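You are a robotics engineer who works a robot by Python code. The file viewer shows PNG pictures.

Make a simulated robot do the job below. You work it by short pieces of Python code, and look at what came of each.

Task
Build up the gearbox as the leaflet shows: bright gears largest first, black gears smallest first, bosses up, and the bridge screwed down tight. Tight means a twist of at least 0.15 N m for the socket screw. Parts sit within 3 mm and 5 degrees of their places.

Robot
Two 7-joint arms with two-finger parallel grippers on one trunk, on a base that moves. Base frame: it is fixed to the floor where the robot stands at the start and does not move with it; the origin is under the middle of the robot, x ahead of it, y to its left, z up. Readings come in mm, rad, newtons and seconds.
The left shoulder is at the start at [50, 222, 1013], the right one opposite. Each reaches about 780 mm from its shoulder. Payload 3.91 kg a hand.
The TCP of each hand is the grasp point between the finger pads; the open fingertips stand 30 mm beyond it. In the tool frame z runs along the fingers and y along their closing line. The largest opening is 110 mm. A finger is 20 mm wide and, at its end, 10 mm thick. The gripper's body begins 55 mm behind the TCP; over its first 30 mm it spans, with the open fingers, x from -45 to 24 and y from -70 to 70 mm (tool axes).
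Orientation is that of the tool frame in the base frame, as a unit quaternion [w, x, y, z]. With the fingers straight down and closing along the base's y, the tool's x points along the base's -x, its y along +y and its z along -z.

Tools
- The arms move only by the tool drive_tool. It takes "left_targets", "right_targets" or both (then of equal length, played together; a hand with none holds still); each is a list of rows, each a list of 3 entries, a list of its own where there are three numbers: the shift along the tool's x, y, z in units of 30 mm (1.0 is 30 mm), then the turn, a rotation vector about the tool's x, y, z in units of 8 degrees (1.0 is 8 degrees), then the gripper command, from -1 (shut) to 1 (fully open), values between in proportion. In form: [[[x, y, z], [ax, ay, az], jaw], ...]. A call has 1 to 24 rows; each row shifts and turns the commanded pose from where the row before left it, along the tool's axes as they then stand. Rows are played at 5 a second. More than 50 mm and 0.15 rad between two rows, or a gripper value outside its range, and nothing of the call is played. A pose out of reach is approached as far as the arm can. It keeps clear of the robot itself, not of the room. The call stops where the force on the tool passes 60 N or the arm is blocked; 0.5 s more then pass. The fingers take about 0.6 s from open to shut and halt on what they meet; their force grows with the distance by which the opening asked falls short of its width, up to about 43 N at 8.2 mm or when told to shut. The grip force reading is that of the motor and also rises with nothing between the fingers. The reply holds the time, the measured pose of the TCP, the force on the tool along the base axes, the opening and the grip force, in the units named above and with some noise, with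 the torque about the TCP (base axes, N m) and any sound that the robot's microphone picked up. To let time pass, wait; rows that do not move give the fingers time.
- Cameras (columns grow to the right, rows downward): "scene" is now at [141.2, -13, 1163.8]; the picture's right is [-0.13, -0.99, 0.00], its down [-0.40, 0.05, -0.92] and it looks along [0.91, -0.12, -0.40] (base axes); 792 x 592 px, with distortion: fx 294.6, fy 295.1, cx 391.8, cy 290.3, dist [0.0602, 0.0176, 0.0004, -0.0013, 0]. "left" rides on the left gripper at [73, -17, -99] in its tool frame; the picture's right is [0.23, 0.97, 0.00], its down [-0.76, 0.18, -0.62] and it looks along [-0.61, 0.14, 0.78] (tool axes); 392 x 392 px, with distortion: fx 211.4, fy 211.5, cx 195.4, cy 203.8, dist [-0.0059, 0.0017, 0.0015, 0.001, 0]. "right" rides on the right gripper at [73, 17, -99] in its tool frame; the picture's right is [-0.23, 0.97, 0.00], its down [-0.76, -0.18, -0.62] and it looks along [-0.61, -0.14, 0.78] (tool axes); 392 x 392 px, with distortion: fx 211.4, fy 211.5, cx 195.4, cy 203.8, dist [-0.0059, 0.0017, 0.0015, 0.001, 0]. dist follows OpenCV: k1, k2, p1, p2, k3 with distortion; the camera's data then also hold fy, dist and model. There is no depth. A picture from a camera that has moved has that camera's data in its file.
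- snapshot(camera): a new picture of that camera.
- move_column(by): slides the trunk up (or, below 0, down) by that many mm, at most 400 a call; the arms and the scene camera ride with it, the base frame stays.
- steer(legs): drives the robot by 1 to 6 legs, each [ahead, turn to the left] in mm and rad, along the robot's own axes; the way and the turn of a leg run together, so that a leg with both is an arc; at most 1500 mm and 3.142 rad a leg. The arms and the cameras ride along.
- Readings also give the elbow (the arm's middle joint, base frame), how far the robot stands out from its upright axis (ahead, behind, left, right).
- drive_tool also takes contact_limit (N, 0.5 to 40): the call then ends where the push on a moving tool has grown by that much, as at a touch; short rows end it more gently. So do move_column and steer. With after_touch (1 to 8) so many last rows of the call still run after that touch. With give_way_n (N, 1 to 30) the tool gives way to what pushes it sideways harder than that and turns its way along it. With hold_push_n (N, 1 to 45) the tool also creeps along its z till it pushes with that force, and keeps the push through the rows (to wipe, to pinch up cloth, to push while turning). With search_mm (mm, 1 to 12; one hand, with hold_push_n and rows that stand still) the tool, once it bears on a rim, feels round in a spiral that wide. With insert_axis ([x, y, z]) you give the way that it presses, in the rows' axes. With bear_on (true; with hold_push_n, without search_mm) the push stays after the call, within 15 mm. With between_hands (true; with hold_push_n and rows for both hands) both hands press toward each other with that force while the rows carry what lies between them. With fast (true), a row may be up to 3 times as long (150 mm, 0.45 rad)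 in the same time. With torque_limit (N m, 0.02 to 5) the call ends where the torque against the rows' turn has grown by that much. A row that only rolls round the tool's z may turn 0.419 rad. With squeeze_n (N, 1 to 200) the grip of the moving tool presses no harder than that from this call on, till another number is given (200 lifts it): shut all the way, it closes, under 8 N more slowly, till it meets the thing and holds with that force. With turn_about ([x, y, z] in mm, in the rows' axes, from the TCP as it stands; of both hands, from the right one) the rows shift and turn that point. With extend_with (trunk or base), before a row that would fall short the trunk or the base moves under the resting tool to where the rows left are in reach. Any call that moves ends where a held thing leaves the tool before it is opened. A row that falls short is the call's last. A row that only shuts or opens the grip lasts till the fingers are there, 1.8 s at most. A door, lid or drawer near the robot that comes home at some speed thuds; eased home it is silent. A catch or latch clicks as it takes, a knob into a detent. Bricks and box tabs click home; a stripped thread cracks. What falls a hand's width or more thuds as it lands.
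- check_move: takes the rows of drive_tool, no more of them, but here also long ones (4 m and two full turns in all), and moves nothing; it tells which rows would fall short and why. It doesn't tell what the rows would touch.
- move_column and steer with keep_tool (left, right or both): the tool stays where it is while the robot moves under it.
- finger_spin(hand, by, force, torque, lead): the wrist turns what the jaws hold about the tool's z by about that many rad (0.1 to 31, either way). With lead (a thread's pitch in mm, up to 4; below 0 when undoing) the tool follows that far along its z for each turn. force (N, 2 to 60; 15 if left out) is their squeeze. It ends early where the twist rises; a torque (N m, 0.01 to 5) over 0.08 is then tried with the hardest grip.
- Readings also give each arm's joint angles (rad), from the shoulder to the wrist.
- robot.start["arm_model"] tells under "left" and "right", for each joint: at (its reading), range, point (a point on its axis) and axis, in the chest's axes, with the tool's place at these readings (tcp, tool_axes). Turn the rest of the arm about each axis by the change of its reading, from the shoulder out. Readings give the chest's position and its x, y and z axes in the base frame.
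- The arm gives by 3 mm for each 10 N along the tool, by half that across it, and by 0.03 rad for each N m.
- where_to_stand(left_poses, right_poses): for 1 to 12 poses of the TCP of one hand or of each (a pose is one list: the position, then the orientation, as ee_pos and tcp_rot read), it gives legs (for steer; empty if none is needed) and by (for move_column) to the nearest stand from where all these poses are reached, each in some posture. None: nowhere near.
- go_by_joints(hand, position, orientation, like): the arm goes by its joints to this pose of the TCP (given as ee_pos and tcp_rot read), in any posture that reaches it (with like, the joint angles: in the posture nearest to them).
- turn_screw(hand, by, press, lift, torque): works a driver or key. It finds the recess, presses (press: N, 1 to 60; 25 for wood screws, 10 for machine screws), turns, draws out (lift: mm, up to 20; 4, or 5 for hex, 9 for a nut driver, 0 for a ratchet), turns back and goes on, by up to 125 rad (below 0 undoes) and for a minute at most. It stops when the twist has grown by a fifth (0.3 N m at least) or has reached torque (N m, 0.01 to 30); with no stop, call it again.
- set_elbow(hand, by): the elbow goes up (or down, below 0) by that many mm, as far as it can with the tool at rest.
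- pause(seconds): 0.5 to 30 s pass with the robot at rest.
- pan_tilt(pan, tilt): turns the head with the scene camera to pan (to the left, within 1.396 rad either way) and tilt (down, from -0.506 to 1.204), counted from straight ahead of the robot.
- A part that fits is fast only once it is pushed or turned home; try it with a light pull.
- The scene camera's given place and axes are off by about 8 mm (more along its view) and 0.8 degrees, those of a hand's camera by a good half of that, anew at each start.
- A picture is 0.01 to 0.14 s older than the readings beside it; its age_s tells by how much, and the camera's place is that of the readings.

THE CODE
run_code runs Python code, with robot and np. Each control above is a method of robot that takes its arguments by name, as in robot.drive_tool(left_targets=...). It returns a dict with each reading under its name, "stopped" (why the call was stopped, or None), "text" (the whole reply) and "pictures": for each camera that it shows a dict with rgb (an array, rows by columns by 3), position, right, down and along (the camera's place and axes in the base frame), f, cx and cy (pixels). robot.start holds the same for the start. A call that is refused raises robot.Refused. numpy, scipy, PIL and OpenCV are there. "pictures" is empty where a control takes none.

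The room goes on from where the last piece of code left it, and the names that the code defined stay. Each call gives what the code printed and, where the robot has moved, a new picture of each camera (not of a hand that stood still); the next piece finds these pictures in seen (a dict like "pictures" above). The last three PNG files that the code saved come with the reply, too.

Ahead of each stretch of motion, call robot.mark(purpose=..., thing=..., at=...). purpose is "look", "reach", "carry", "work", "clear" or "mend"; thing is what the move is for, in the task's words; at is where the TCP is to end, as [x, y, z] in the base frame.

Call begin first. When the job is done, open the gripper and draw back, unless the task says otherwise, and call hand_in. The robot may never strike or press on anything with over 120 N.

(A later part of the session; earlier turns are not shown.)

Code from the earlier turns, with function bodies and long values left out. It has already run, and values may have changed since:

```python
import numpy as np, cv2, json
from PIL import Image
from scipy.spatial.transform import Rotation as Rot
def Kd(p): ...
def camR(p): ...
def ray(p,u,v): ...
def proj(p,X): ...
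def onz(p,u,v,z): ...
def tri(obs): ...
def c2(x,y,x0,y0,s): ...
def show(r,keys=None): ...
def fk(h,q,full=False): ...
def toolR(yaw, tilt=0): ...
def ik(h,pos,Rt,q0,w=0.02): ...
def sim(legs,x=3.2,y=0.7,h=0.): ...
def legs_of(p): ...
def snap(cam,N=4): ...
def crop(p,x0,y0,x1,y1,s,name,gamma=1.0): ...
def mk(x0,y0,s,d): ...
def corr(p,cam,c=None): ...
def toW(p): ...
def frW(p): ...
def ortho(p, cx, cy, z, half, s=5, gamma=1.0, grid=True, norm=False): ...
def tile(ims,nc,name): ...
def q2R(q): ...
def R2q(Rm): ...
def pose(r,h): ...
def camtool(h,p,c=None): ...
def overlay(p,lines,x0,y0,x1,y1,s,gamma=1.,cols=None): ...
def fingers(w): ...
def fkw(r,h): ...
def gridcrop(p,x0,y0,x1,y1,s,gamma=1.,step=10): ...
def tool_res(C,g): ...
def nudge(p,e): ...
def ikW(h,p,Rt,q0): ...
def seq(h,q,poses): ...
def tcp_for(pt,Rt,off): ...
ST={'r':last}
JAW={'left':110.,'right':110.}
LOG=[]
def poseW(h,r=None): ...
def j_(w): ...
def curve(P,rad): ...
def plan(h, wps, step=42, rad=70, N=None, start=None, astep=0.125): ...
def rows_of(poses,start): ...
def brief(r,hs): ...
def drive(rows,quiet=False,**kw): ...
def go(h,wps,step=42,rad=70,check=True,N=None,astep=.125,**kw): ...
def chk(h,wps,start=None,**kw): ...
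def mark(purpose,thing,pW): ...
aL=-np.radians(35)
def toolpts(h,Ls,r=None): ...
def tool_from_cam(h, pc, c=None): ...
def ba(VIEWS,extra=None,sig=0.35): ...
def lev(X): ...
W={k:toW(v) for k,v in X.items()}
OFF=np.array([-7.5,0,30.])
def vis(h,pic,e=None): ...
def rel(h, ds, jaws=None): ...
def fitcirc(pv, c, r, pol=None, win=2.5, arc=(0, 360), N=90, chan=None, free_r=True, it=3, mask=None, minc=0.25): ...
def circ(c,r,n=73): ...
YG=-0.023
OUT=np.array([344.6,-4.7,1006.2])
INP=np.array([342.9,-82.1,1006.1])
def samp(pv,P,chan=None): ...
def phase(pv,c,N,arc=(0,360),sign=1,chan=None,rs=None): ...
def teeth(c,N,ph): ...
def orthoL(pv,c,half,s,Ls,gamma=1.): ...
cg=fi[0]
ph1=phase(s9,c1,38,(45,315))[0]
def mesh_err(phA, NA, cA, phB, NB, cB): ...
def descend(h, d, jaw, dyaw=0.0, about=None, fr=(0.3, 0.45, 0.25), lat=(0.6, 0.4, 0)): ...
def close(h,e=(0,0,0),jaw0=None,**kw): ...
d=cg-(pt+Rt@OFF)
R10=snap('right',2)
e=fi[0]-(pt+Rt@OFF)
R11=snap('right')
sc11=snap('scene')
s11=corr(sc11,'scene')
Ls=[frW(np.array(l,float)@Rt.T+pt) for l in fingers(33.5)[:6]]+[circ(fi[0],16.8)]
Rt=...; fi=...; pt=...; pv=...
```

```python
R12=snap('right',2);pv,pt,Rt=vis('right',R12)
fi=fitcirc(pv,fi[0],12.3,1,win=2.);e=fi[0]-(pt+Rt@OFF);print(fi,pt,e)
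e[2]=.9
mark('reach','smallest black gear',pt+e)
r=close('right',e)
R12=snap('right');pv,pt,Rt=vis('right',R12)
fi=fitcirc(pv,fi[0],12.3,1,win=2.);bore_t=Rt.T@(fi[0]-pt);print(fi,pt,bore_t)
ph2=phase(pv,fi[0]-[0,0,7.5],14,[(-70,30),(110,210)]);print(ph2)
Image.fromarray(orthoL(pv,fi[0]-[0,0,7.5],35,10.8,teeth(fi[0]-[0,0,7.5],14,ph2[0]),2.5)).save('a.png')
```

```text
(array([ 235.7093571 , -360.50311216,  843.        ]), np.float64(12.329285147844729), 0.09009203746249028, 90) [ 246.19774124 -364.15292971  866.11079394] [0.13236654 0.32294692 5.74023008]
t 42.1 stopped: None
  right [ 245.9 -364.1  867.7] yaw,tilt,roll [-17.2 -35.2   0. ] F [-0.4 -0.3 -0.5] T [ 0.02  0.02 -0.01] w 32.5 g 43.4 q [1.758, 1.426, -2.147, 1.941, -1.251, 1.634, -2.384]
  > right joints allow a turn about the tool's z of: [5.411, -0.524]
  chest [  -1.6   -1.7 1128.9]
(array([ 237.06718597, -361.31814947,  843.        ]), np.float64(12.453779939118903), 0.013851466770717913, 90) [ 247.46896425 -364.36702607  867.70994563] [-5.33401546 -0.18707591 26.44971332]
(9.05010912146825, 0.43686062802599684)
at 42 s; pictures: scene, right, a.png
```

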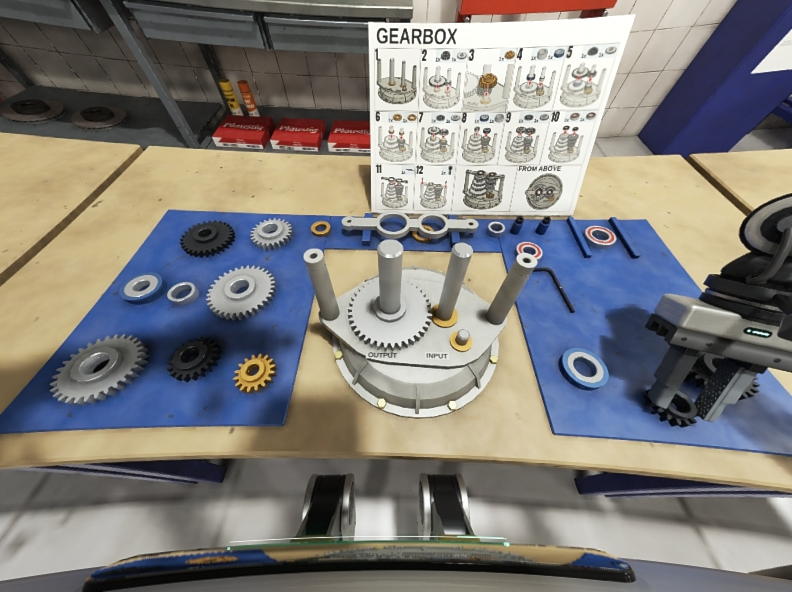

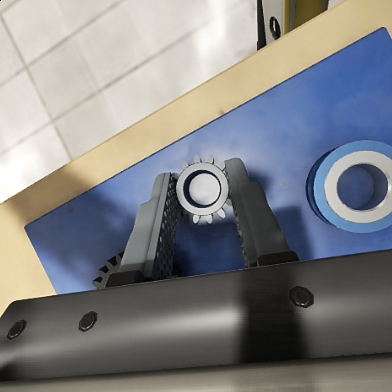

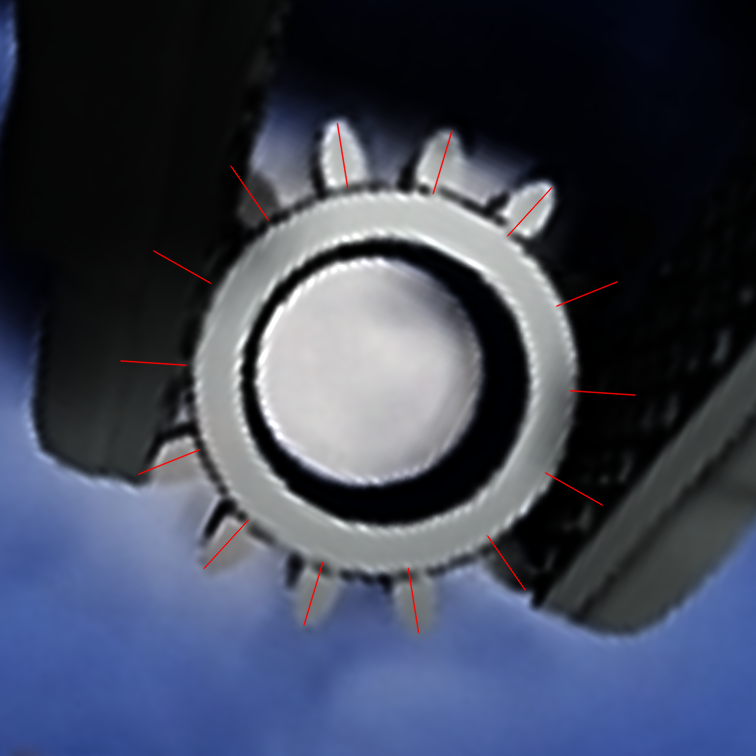

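```python
for x in LOG[-7:]: print((fk('right',x['right_joint angles'])[0]+[0,0,1128.9]).round(1),toW(x['chest position']).round(1),poseW('right',x)[0].round(1))
yaw0=Rot.from_matrix(Rt@np.diag([-1.,1,-1])).as_euler('ZYX')[0]
dy=mesh_err(ph1,38,OUT,ph2[0]+np.degrees(YG-yaw0),14,INP);print('extra yaw',dy)
Rb=Rot.from_euler('z',YG-yaw0+np.radians(dy)).as_matrix()@poseW('right')[1]
OUT=np.array([344.6,-4.6,1008.2]);INP=np.array([342.8,-82.6,1008.2])
hov=tcp_for(INP+[0,0,21.5+12],Rb,bore_t);print(hov)
p0,R0=poseW('right')
mark('carry','smallest black gear',hov)
r=go('right',[(p0+[5,5,70],None,None),([310,-260,1085],Rb,None),(hov+[0,-25,20],Rb,None),(hov,Rb,None)],step=40,rad=[50,100,25])
```

```text
[357.8  -4.7 917.4] [  -1.4   -1.9 1129.3] [358.5  -5.5 918.4]
[356.4  -4.4 916. ] [  -1.7   -1.6 1129.5] [355.7  -5.6 916.7]
[ 245.8 -363.8  914.9] [  -1.5   -1.6 1128.9] [ 245.2 -364.3  914.2]
[ 248.9 -366.2  870.9] [  -1.5   -1.6 1128.9] [ 248.2 -367.2  871. ]
[ 247.9 -364.8  870.6] [  -1.7   -1.6 1128.9] [ 247.1 -365.2  870.3]
[ 246.5 -364.9  866.4] [  -1.6   -1.7 1128.9] [ 245.8 -364.6  865.5]
[ 246.5 -363.8  866.6] [  -1.6   -1.7 1128.9] [ 245.9 -364.1  867.7]
extra yaw -0.944791107380057
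[ 353.69961795  -82.86229882 1066.38204977]
t 44.9 stopped: None
  right [ 353.7  -82.  1067.1] yaw,tilt,roll [ -2.3 -35.2   0.2] F [ 0.6 -0.1 -1.2] T [-0.    0.01  0.02] w 32.5 g 43.0 q [1.981, 0.428, -1.836, 1.555, -0.646, 1.768, -2.004]
  > right joints allow a turn about the tool's z of: [5.411, -1.222]
  chest [  -1.5   -1.6 1129.4]
at 45 s; pictures: scene, right
```

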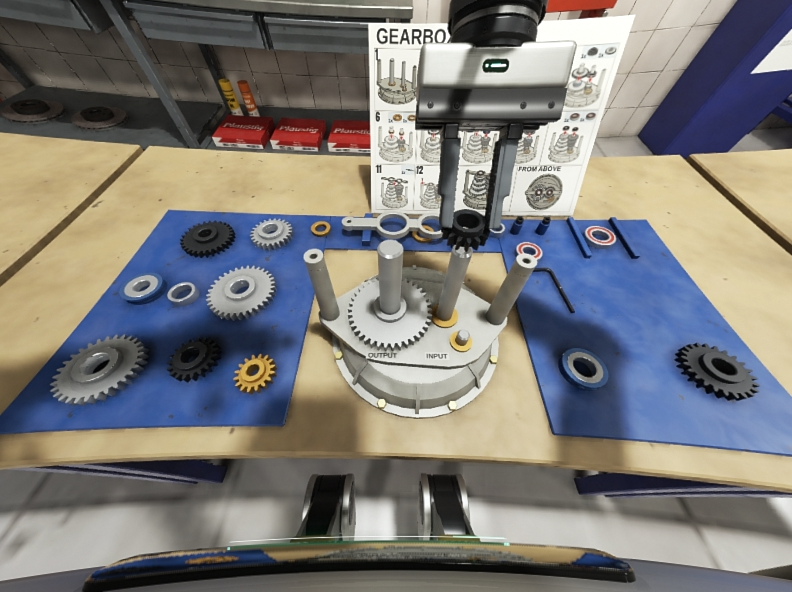

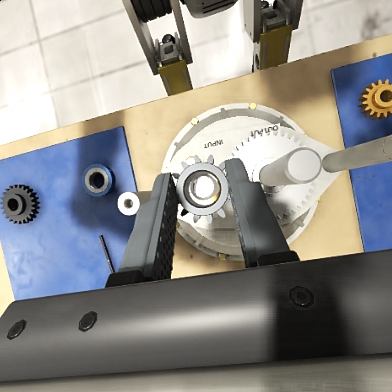

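```python
R13=snap('right');pv,pt,Rt=vis('right',R13)
cb=pt+Rt@bore_t;fb=fitcirc(pv,cb,12.4,+1,win=1.5);print(cb,fb)
fs=fitcirc(pv,INP,8.8,-1,win=2.5);print(fs)
fo=fitcirc(pv,OUT,11.75,-1,win=2.5);print(fo);fR=fitcirc(pv,W['postR']+[0,-1,2],11,-1,win=3);print(fR)
ph2=phase(pv,fb[0]-[0,0,7.5],14,[(-50,50),(130,230)]);print(ph2,'mesh',mesh_err(ph1,38,OUT,ph2[0],14,INP))
Ls=[circ(fb[0],12.4),circ(fs[0],fs[1]),circ(fo[0],fo[1]),circ(fR[0],11)]+teeth(fb[0]-[0,0,7.5],14,ph2[0])
Image.fromarray(overlay(pv,Ls,110,120,340,250,6.5,1.5)).save('a.png')
```

```text
[ 345.68916062  -79.56940438 1040.77818725] (array([ 345.70812679,  -79.59610813, 1040.77818725]), np.float64(12.467766330211015), 0.003135917401464461, 90)
(array([ 343.3404325 ,  -81.15205197, 1008.2       ]), np.float64(8.559149808656622), 0.16480677221135487, 90)
(array([ 345.27774332,   -3.64319705, 1008.2       ]), np.float64(11.453887050990797), 0.09516067240859005, 90)
(array([ 341.43619146, -154.24749014,  991.21636292]), np.float64(10.879409528653964), 0.10074456437947177, 90)
(11.613074702717208, 0.362482929922897) mesh 12.075460397420487
at 45 s; pictures: a.png
```

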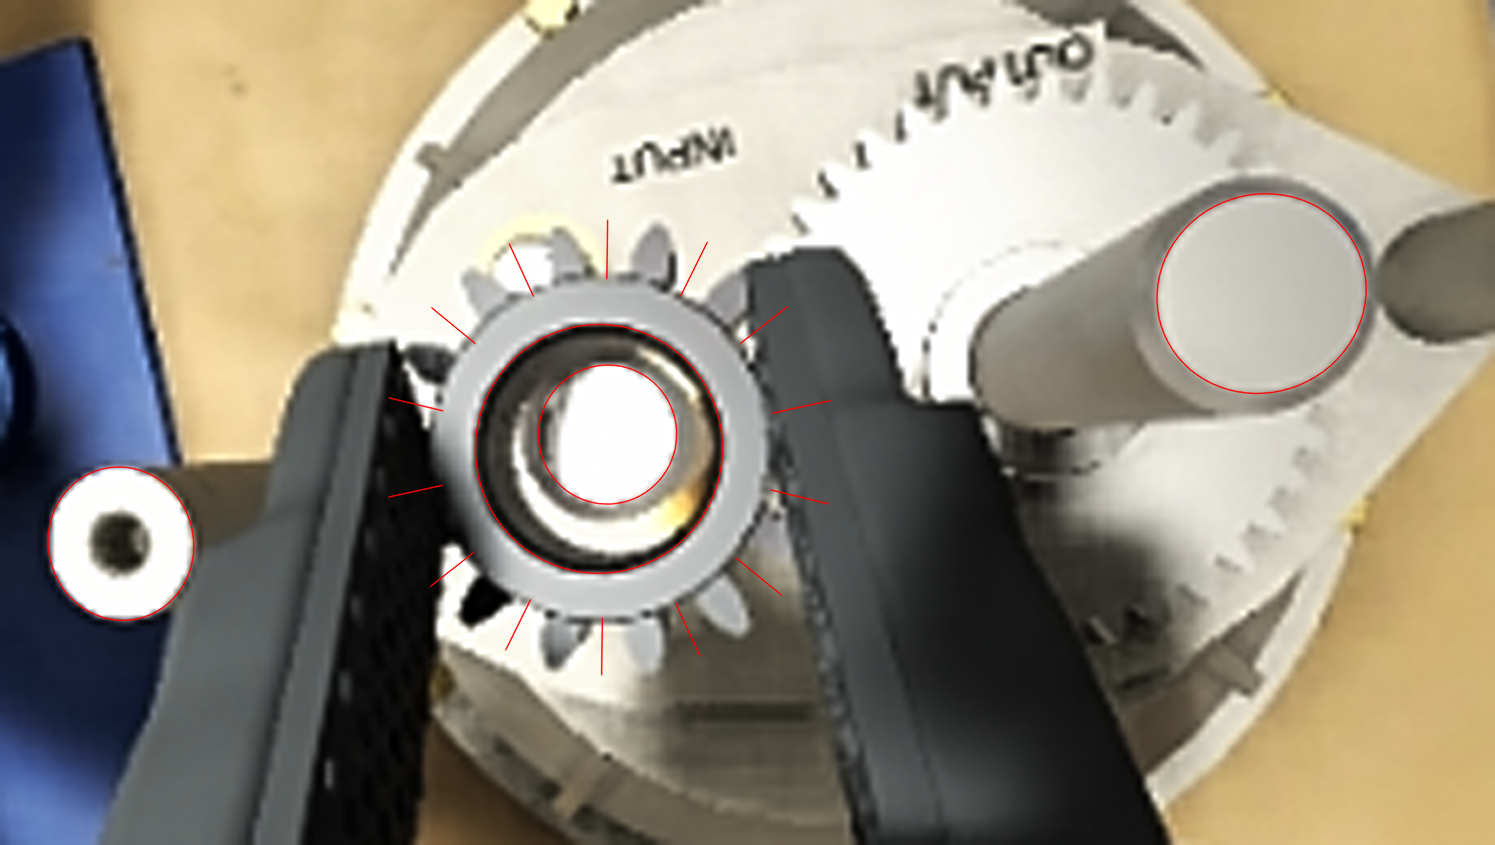

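```python
d=fs[0]-fb[0];d[2]=0
mark('carry','smallest black gear',pt+d-[0,0,148])
r=drive({'right':rel('right',[d+[0,0,-5],[0,0,-4]])})
R14=snap('right',2);pv,pt,Rt=vis('right',R14)
fb=fitcirc(pv,pt+Rt@bore_t,12.4,+1,win=1.5);fs=fitcirc(pv,fs[0],8.6,-1,win=2);print(fb,fs)
d=fs[0]-fb[0];d[2]=0;print(d)
if np.linalg.norm(d)<2:
    r=drive({'right':rel('right',[d+[0,0,-2]]+[[0,0,-5]]*21)},contact_limit=12)
```

```text
t 45.6 stopped: None
  right [ 352.1  -85.2 1055.8] yaw,tilt,roll [ -2.3 -35.2   0.2] F [ 0.3 -0.3 -0.7] T [-0.01 -0.    0.  ] w 32.5 g 43.1 q [1.965, 0.443, -1.841, 1.583, -0.663, 1.747, -2.002]
  > right joints allow a turn about the tool's z of: [5.411, -1.222]
  chest [  -1.4   -1.6 1129.4]
(array([ 341.46814001,  -83.37464818, 1031.29069516]), np.float64(12.47926500317044), 0.005315520272901608, 90) (array([ 342.7114829 ,  -82.15551632, 1008.2       ]), np.float64(9.66009724495893), 0.3315380331969102, 90)
[1.24334289 1.21913186 0.        ]
t 50.4 stopped: None
  right [351.6 -83.3 948.8] yaw,tilt,roll [ -2.3 -35.2   0. ] F [-3.3 -0.4 -0.1] T [-0.03  0.07  0.03] w 32.5 g 43.1 q [1.796, 0.426, -1.951, 1.614, -0.815, 1.559, -2.07]
  > right joints allow a turn about the tool's z of: [5.411, -1.047]
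  chest [  -1.6   -0.4 1127.7]
at 50 s; pictures: scene, right
```

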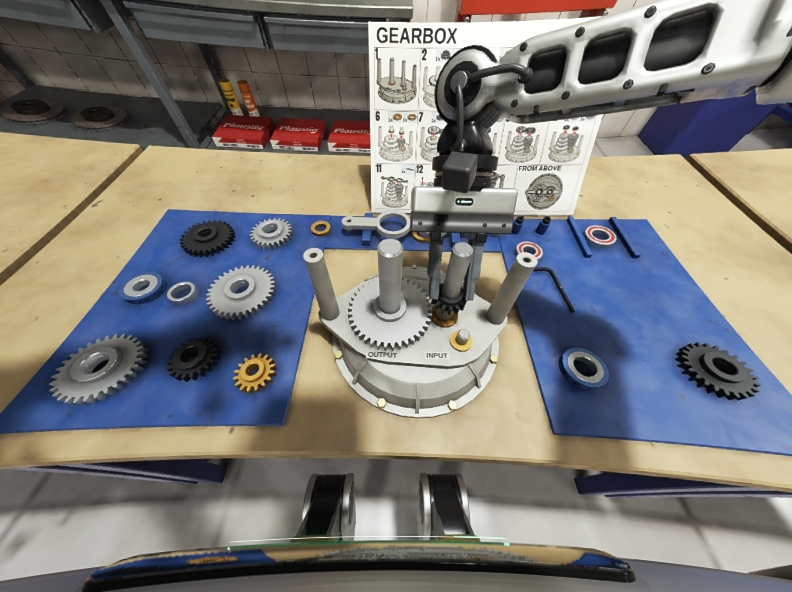

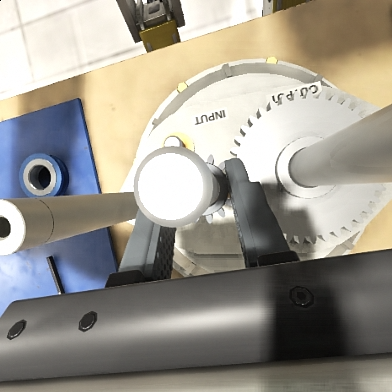

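```python
r=drive({'right':rel('right',[[-.5,0,-5]]+[[0,0,-4]]*8)},contact_limit=7)
sc15=snap('scene');crop(sc15,390,260,490,360,10,'a.png',.7);print(fk('right',r['right_joint angles'])[0]+toW(r['chest position']))
```

```text
t 52.9 stopped: stopped in row 9 (right hand): the force on the tool changed by as much as was asked; the commanded pose now lies on the row's line, as far along as the tool got
  right [351.9 -84.6 915.2] yaw,tilt,roll [ -2.4 -35.    0.2] F [-0.6 -2.8  1.7] T [-0.05  0.04  0.  ] w 32.5 g 42.5 q [1.728, 0.417, -1.97, 1.6, -0.871, 1.51, -2.084]
  > right joints allow a turn about the tool's z of: [5.411, -1.047]
  > stopped in row 9 (right hand): the force on the tool changed by as much as was asked; the commanded pose now lies on the row's line, as far along as the tool got
  chest [  -1.5   -0.6 1127.7]
[351.43881784 -83.54263155 915.78518378]
at 53 s; pictures: scene, right, a.png
```

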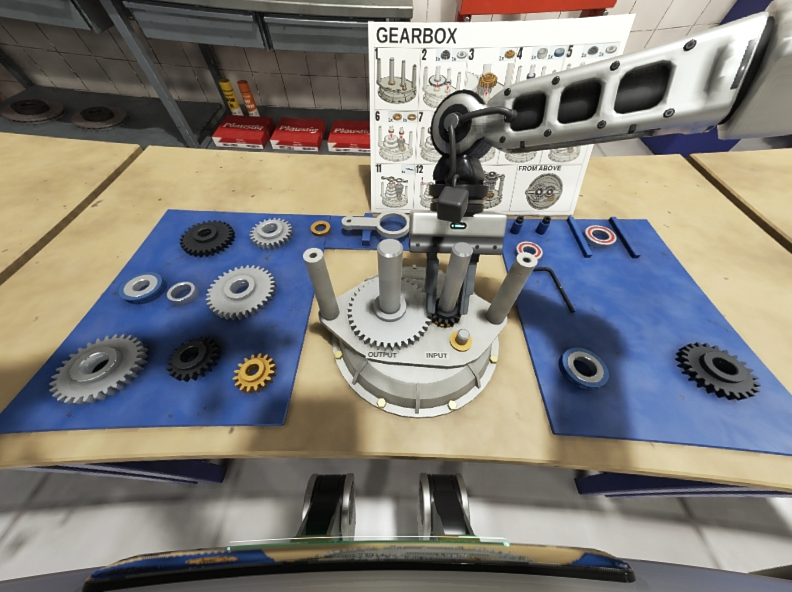

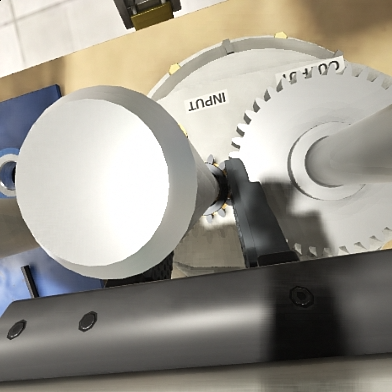

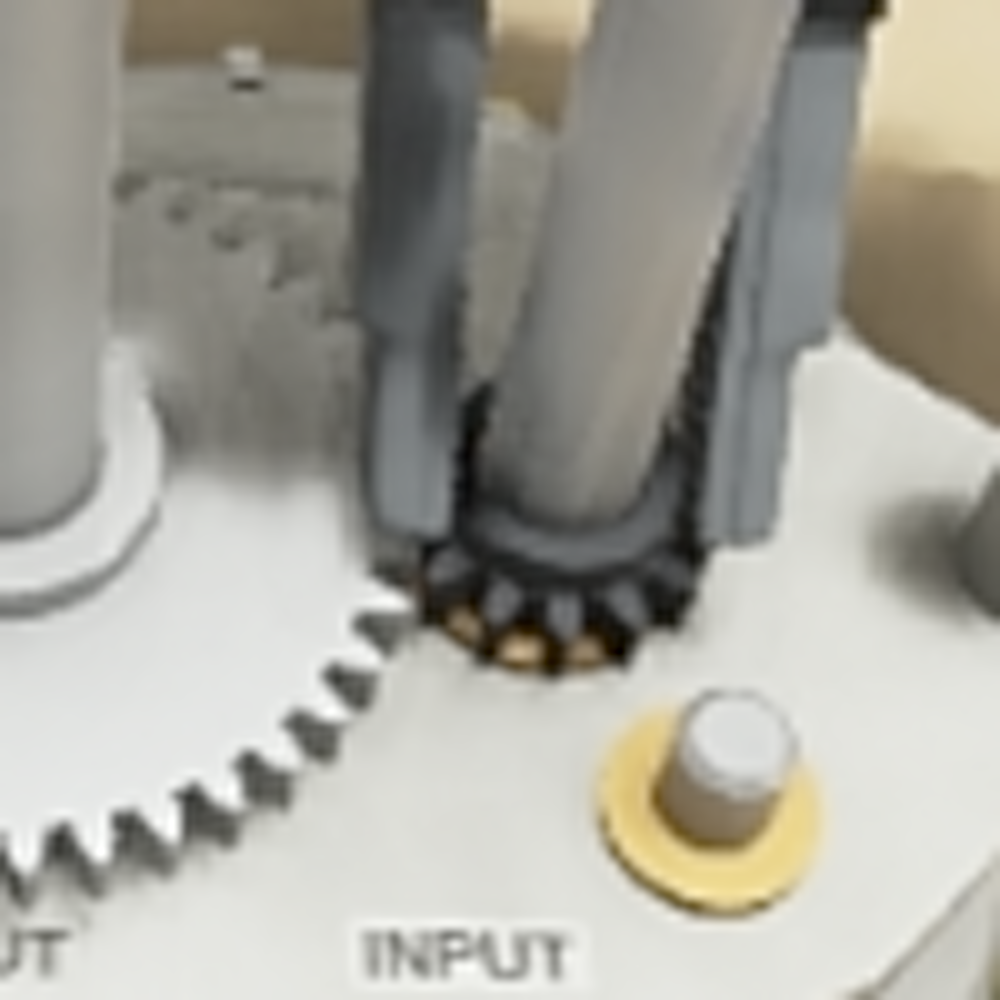

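```python
CH=np.array([0,0,1128.])
qL=np.array(ST['r']['left_joint angles'])
PIN=np.array([302.6,-101.2,893.])
for y0,ti,y1 in((-1.4,20,.1),(1.3,20,.1),(-1.57,22,.15)):
    print(y0,ti,y1);Ra=toolR(y0,np.radians(ti));Rb=toolR(y1,np.radians(ti));o=[0,0,30]
    seq('left',qL,[('pre',tcp_for([274.6,182.5,880],Ra,o),Ra),('pick',tcp_for([274.6,182.5,828],Ra,o),Ra),('mid',tcp_for([265,50,960],Rb,o),Rb),('hov',tcp_for([*PIN[:2],915],Rb,o),Rb),('seat',tcp_for([*PIN[:2],877],Rb,o),Rb)])
    chk('left',[(tcp_for([274.6,182.5,880],Ra,o),Ra,66),(tcp_for([274.6,182.5,828],Ra,o),Ra,66),(tcp_for([270,150,930],Ra,o),Ra,66),(tcp_for([255,50,950],Rb,o),Rb,66),(tcp_for([*PIN[:2],915],Rb,o),Rb,66),(tcp_for([*PIN[:2],877],Rb,o),Rb,66)],rad=10)
```

```text
-1.4 20 0.1
pre [ 1.69  1.35 -1.9   2.48  1.54 -1.09 -0.3 ] err 6.4 elbow [ 134.  508. 1131.] wrist [ 270.  258. 1086.]
pick [ 1.55  1.32 -1.99  2.46  1.3  -0.96 -0.25] err 0.0 elbow [ 142.  506. 1118.] wrist [ 262.  257. 1035.]
mid [ 2.04  0.29 -1.71  2.47  1.59 -1.45  2.26] err 0.0 elbow [ 310.  289. 1257.] wrist [ 190.   42. 1167.]
hov [ 1.91 -0.19 -1.79  1.89  1.51 -1.4   2.18] err 0.0 elbow [ 324.  146. 1219.] wrist [ 228. -109. 1122.]
seat [ 1.84 -0.23 -1.88  1.88  1.43 -1.35  2.23] err 0.0 elbow [ 327.  137. 1199.] wrist [ 228. -109. 1084.]
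24 left hand would fall short: row 8, 9, 11, 12, 13, 14, 15, 16, 17, 18, 19, 20, 21, 22, 23 (row 8: joint 4 at its end (1 is at the shoulder); short by 40.0 mm and 0.175 rad; another posture of the arm reaches the last pose; with extend_with the robot looks for a place from which the rows are in reach)
1.3 20 0.1
pre [ 1.31  0.72 -1.5   2.44  1.32 -1.98  2.97] err 7.9 elbow [ 279.  404. 1068.] wrist [ 260.  116. 1087.]
pick [ 1.14  0.7  -1.57  2.39  1.09 -1.97  2.97] err 0.0 elbow [ 269.  398. 1028.] wrist [ 254.  110. 1035.]
mid [ 1.5   0.27 -1.34  2.47  1.41 -1.98  2.22] err 0.0 elbow [ 342.  282. 1112.] wrist [ 190.   42. 1167.]
hov [ 1.48 -0.15 -1.54  1.89  1.2  -1.83  2.09] err 0.0 elbow [ 340.  157. 1102.] wrist [ 228. -109. 1122.]
seat [ 1.42 -0.15 -1.63  1.88  1.12 -1.76  2.1 ] err 0.0 elbow [ 338.  158. 1084.] wrist [ 228. -109. 1084.]
24 left hand would fall short: row 10 (row 10: joint 3, 7 at its end (1 is at the shoulder); short by 49.0 mm and 0.035 rad; another posture of the arm reaches the last pose; with extend_with the robot looks for a place from which the rows are in reach)
-1.57 22 0.15
pre [ 1.64  1.37 -1.84  2.46  1.61 -1.09 -0.53] err 0.0 elbow [ 128.  510. 1128.] wrist [ 275.  265. 1084.]
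pick [ 1.51  1.32 -1.94  2.41  1.43 -0.96 -0.52] err 0.0 elbow [ 140.  506. 1115.] wrist [ 275.  265. 1032.]
mid [ 2.02  0.26 -1.69  2.47  1.57 -1.5   2.35] err 0.0 elbow [ 314.  279. 1254.] wrist [ 183.   38. 1164.]
hov [ 1.89 -0.22 -1.78  1.88  1.48 -1.45  2.25] err 0.0 elbow [ 323.  139. 1215.] wrist [ 221. -114. 1119.]
seat [ 1.83 -0.25 -1.87  1.87  1.41 -1.4   2.29] err 0.0 elbow [ 326.  130. 1195.] wrist [ 221. -114. 1081.]
24 left hand would fall short: row 12, 13, 14, 15, 16, 17, 18, 19, 20, 21, 22, 23 (row 12: joint 4 at its end (1 is at the shoulder); short by 16.0 mm and 0.07 rad; another posture of the arm reaches the last pose; with extend_with the robot looks for a place from which the rows are in reach)
at 53 s; pictures: scene
```

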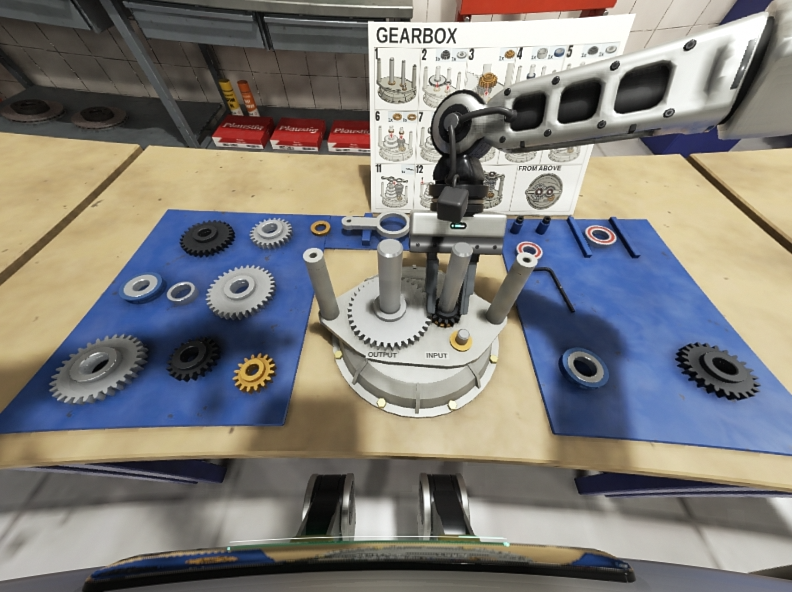

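```python
def poseF(h,r=None):
    # best guess of the true pose: mean of reading and joint model
    r=r or ST['r'];p,Rt=poseW(h,r);return (p+toW(fkw(r,h)[0]))/2,Rt
def go2(spec,check=True,run=True,**kw):
    Ns={h:len(plan(h,w,**o)[0]) for h,(w,o) in spec.items()};N=max(Ns.values());rows={}
    for h,(w,o) in spec.items():
        poses,st=plan(h,w,N=N,**o);rows[h]=rows_of(poses,st)
    print('rows',Ns);assert N<=24
    if check:
        c=robot.check_move(**{h+'_targets':v for h,v in rows.items()})['text']
        if 'every row is in reach' not in c: print('CHECK:',c);return None
    return drive(rows,**kw) if run else 'ok'
tB=np.radians(18);oB=np.array([0,0,30.]);RaB=toolR(-1.57,tB);RbB=toolR(-.05,tB)
preB=tcp_for([276,182.5,872],RaB,oB)
carryB=[(tcp_for([285,170,960],RaB,oB),RaB,None),(tcp_for([285,70,1005],toolR(-1.45,tB),oB),toolR(-1.45,tB),None),(tcp_for([280,-70,990],toolR(-.3,tB),oB),toolR(-.3,tB),None),(tcp_for([*PIN[:2],912],RbB,oB),RbB,None)]
wL=[(preB+[45,10,150],RaB,68),(preB,RaB,68)]
chk('left',wL+[(tcp_for([274.6,182.5,828],RaB,oB),RaB,66)]+carryB+[(tcp_for([*PIN[:2],877],RbB,oB),RbB,66)],rad=20)
p0,R0=poseW('right');RaC=toolR(-.3,aL);preC=tcp_for([282.9,-274.7,826+50],RaC,OFF)
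wR=[(p0+[45,0,80],None,46),(p0+[50,-25,145],None,50),([335,-250,1050],RaC,68),(preC,RaC,68)]
res=go2({'left':(wL,dict(rad=100)),'right':(wR,dict(rad=[50,50,100]))},run=False);print(res)
```

```text
24 every row is in reach
rows {'left': 18, 'right': 12}
ok
at 53 s; pictures: scene
```

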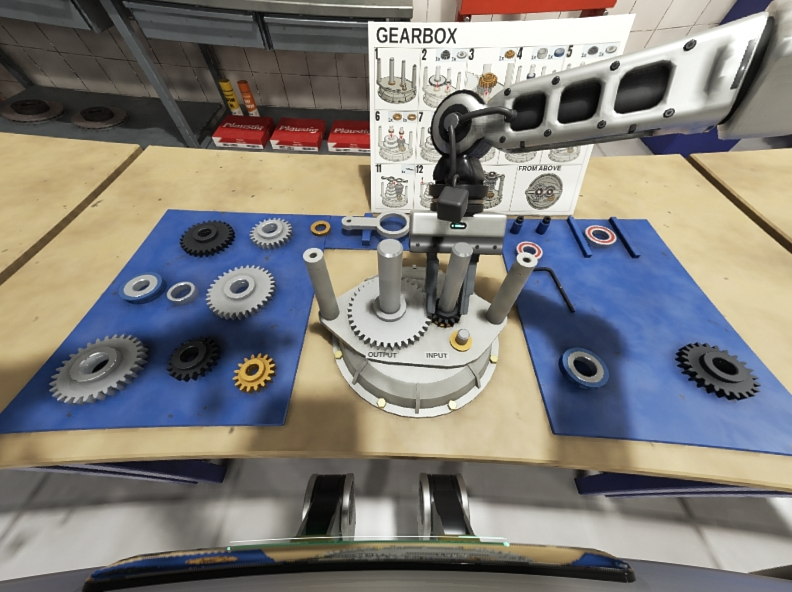

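```python
def release(h,w,up=0.6):
    return drive({h:rel(h,[[0,0,0],[0,0,up]],[w,w])})
mark('clear','smallest black gear',p0+[45,0,80])
r=release('right',43)
mark('reach','brass idler gear',preB)
r=go2({'left':(wL,dict(rad=100)),'right':(wR,dict(rad=[50,50,100]))},check=False)
```

```text
t 54.2 stopped: None
  right [353.  -83.6 916. ] yaw,tilt,roll [ -2.4 -35.1   0.1] F [-0.1  0.2  0. ] T [-0.    0.03 -0.01] w 42.5 g 0.0 q [1.726, 0.414, -1.97, 1.595, -0.871, 1.511, -2.087]
  > right joints allow a turn about the tool's z of: [5.411, -1.047]
  chest [  -1.3   -0.2 1128.2]
rows {'left': 18, 'right': 12}
t 58.4 stopped: None
  left [274.4 191.  901.3] yaw,tilt,roll [-90.2  18.   -0.2] F [ 0.6 -0.1  0.5] T [-0.03 -0.    0.01] w 68.4 g 0.1 q [1.412, 1.319, -1.616, 2.466, 1.529, -1.192, -0.45]
  right [ 293.9 -275.7  906.4] yaw,tilt,roll [-16.9 -34.8   0. ] F [ 0.6  0.3 -0.4] T [-0.02 -0.02  0.01] w 67.6 g 0.1 q [1.817, 1.133, -2.098, 1.936, -1.058, 1.574, -2.159]
  > left joints allow a turn about the tool's z of: [2.443, -3.316]
  > right joints allow a turn about the tool's z of: [5.236, -0.873]
  chest [  -1.4   -0.3 1127.9]
at 58 s; pictures: scene, right, left
```

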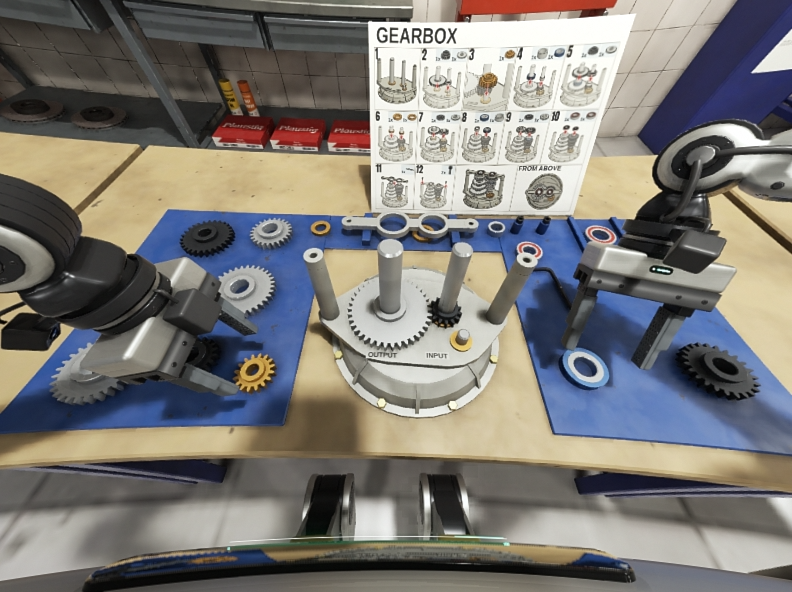

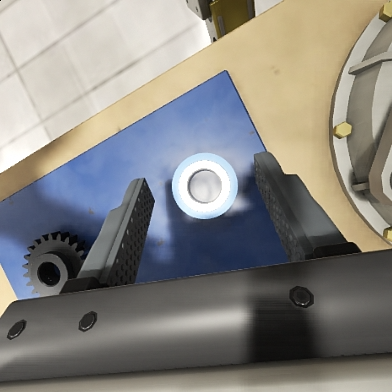

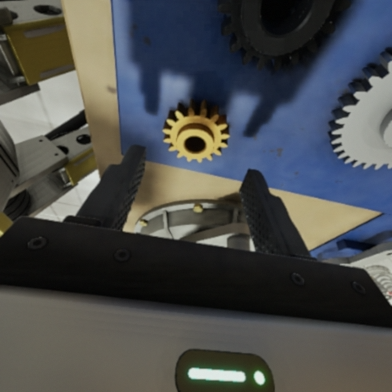

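```python
L16=snap('left');sc16=snap('scene');pv,pt,Rt=vis('left',L16);s16=corr(sc16,'scene')
print(pt,poseF('left')[0],'posts',fitcirc(s16,W['postL'],4,1)[0],fitcirc(s16,W['postR'],4,1)[0])
for z in(839,841):
    print(z,fitcirc(pv,[274.6,182.5,z],8.3,1,win=3),fitcirc(s16,[274.6,182.5,z],8.3,1,win=3))
cB=np.array([274.6,182.5,835.5]);ch=[1,.3,-1]
print(phase(pv,cB,16,(-170,-10)),phase(pv,cB,16),phase(s16,cB,16))
c3=np.array([342.8,-82.1,885.5])
print('bri1',phase(s16,[344.5,-4.6,885.5],38,(45,300)),'blk1',phase(s16,c3,14,(130,230)),phase(s16,c3,14,(-140,-40),-1))
tile([orthoL(pv,cB,35,10.8,teeth(cB,16,phase(pv,cB,16)[0])),orthoL(s16,cB,35,10.8,teeth(cB,16,phase(s16,cB,16)[0])),orthoL(s16,c3,35,10.8,teeth(c3,14,23.7),.5),crop(pv,150,90,240,180,8.4,None)],2,'a.png')
```

```text
[273.96474605 191.63842374 900.3839976 ] [273.88631711 191.43405865 901.30250567] posts [347.03323634  81.65255603 989.40214764] [ 341.12761301 -155.09694367  989.21636292]
839 (array([273.85104757, 184.80722464, 839.        ]), np.float64(10.586891885026748), 0.25900058114203084, 43) (array([275.06608256, 182.7465074 , 839.        ]), np.float64(8.380326600965578), 0.19834769148766274, 90)
841 (array([271.85912796, 176.72669051, 841.        ]), np.float64(8.857727541119871), 0.09351735319742982, 90) (array([274.28224583, 181.79015675, 841.        ]), np.float64(8.331805502059622), 0.18860349882469585, 90)
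(7.631456945317844, 0.48604804303505267) (8.174925145453319, 0.551923148983024) (20.819977149148237, 0.6899901056342514)
bri1 (3.474146255952721, 0.8797365063766043) blk1 (23.22217920609011, 0.942605807096909) (19.36335077409614, 0.3786653662257733)
at 58 s; pictures: a.png
```

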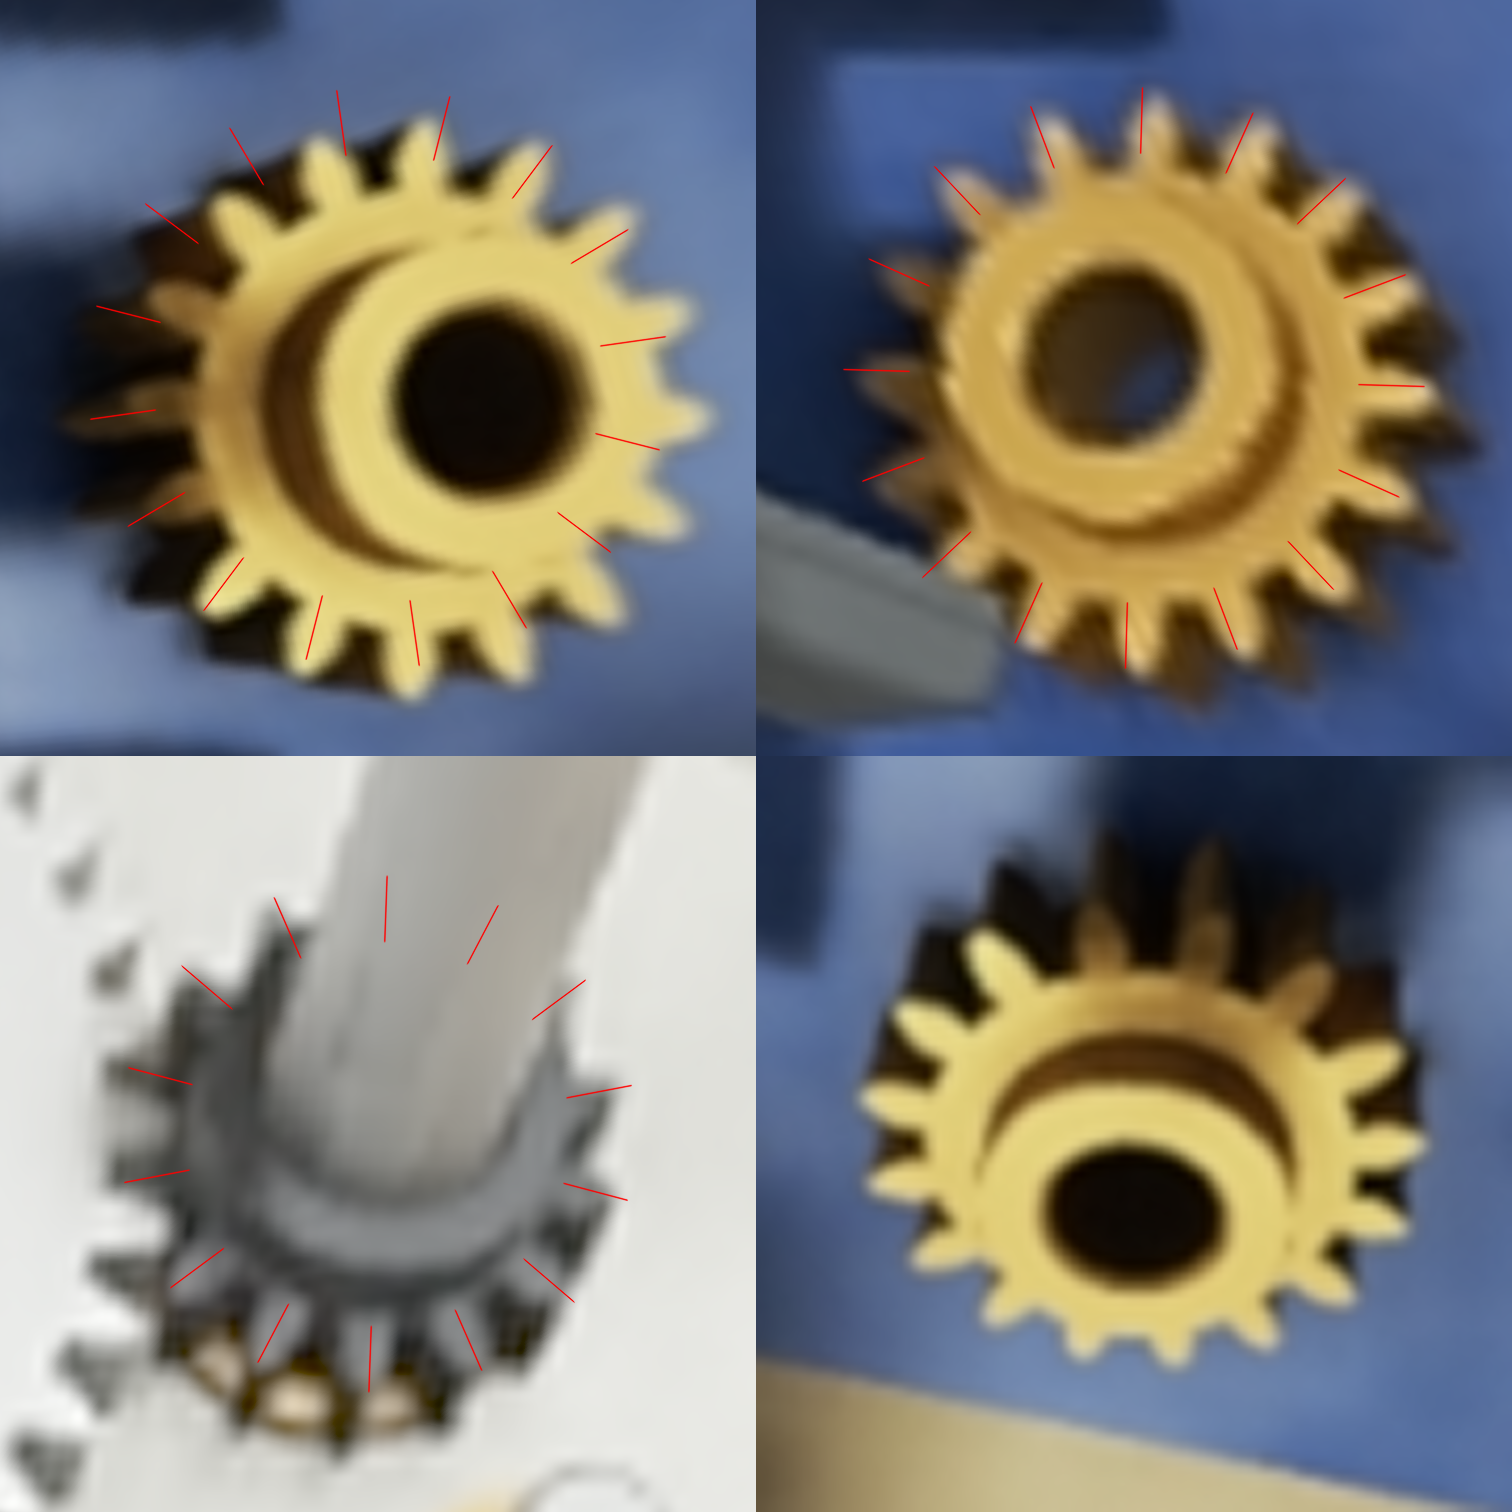

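```python
PIN=np.array([302.1,-101.2,893.]);INP=np.array([342.9,-82.4,1008.2]);OUT=np.array([344.7,-4.4,1008.2])
need=mesh_err(23.3,14,INP,20.7+90.2-4,16,PIN);print('extra turn at placing yaw -4:',need)
cg=np.array([274.6-2.8,182.5-3.8,835.8])
d=cg-(pt+Rt@oB);d[2]=(835.8-14+2+3)-(pt+Rt@oB)[2];print(d)
mark('reach','brass idler gear',pt+d)
dyaw=0 if -7<need<6 else -need
r=descend('left',d,66,np.radians(dyaw),oB)
L17=snap('left');pv,pt,Rt=vis('left',L17);print(pt,poseF('left')[0])
c=pt+Rt@oB;c[2]=835.8
tile([orthoL(pv,c,35,10.8,[circ(c,27)]),crop(pv,110,100,290,280,4.2,None)],2,'a.png')
```

```text
extra turn at placing yaw -4: -2.1509208692222126
[ -2.04193734  -3.54378594 -45.09319736]
t 59.5 stopped: None
  left [271.  188.1 857.5] yaw,tilt,roll [-90.1  18.1  -0.1] F [0.7 0.4 0.1] T [ 0.02 -0.   -0.01] w 66.3 g 0.0 q [1.293, 1.281, -1.688, 2.431, 1.361, -1.096, -0.431]
  > left joints allow a turn about the tool's z of: [2.618, -3.316]
  chest [  -1.4   -0.2 1127.9]
[270.69358239 187.67334661 856.55686808] [270.4430949  188.03940252 857.187958  ]
at 60 s; pictures: scene, left, a.png
```

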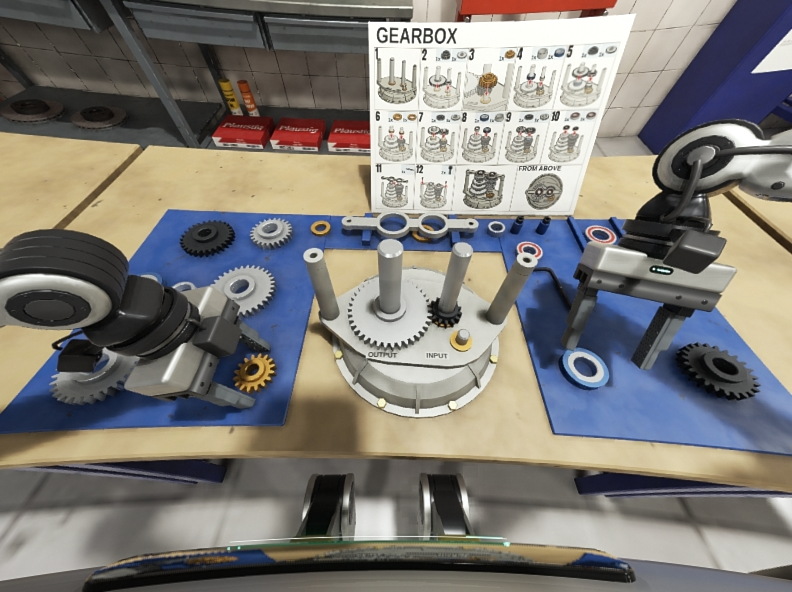

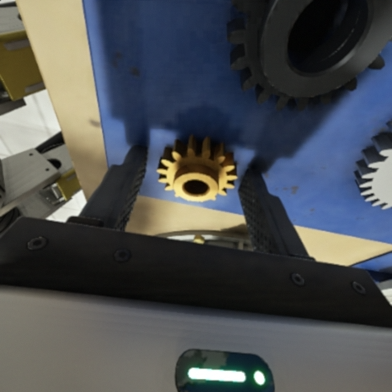

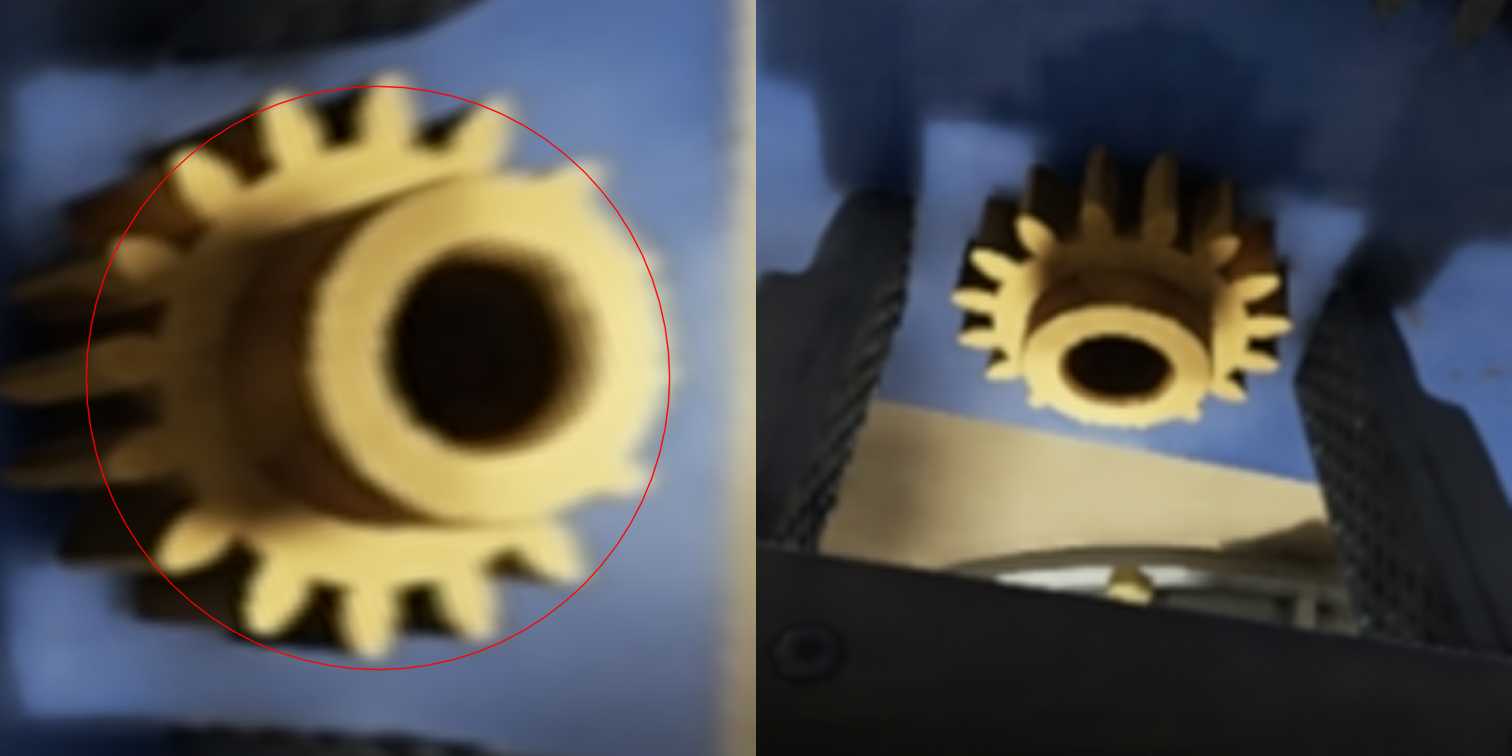

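```python
r=close('left',[1.2,-.2,-.7])
L18=snap('left');pv,pt,Rt=vis('left',L18);c=pt+Rt@oB;c[2]=835.8;print(pt,poseF('left')[0])
im1=orthoL(pv,c,35,10.8,[circ(c,27)]+teeth(c,16,20.7))
GB=dict(pv=pv,pt=pt,Rt=Rt,c=c)
if 49<r['left_gripper_width']<56:
    yawP=np.radians(-6.1);RbB=toolR(yawP,tB)
    p0,R0=poseW('left')
    carryB=[(p0+[6,0,50],R0,None),(tcp_for([285,170,960],RaB,oB),RaB,None),(tcp_for([285,70,1005],toolR(-1.45,tB),oB),toolR(-1.45,tB),None),(tcp_for([283,-70,995],toolR(-.35,tB),oB),toolR(-.35,tB),None),(tcp_for([*PIN[:2],939],RbB,oB),RbB,None)]
    mark('carry','brass idler gear',carryB[-1][0])
    r=go('left',carryB,rad=[30,50,50,40],step=40,astep=.135)
    L19=snap('left');sc19=snap('scene')
    tile([im1,crop(L19,110,60,290,240,4.2,None)],2,'a.png')
```

```text
t 60.4 stopped: None
  left [272.4 187.9 855.7] yaw,tilt,roll [-90.1  18.    0. ] F [-0.8  0.5  3.5] T [-0.02  0.02 -0.02] w 52.3 g 43.6 q [1.293, 1.279, -1.688, 2.428, 1.36, -1.094, -0.435]
  > left joints allow a turn about the tool's z of: [2.618, -3.316]
  chest [  -1.5   -0.3 1127.9]
[272.51782977 188.69564118 857.0438787 ] [271.6643377  187.80149946 856.18059001]
t 64.3 stopped: None
  left [297.  -99.2 965.1] yaw,tilt,roll [-6.  17.7  0.1] F [-0.3 -0.9 -2.1] T [-0.02  0.02  0.  ] w 52.3 g 42.8 q [1.868, -0.103, -1.698, 1.92, 1.504, -1.429, 1.929]
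  > left joints allow a turn about the tool's z of: [4.887, -1.047]
  chest [  -1.3   -0.4 1127.6]
at 64 s; pictures: scene, left, a.png
```

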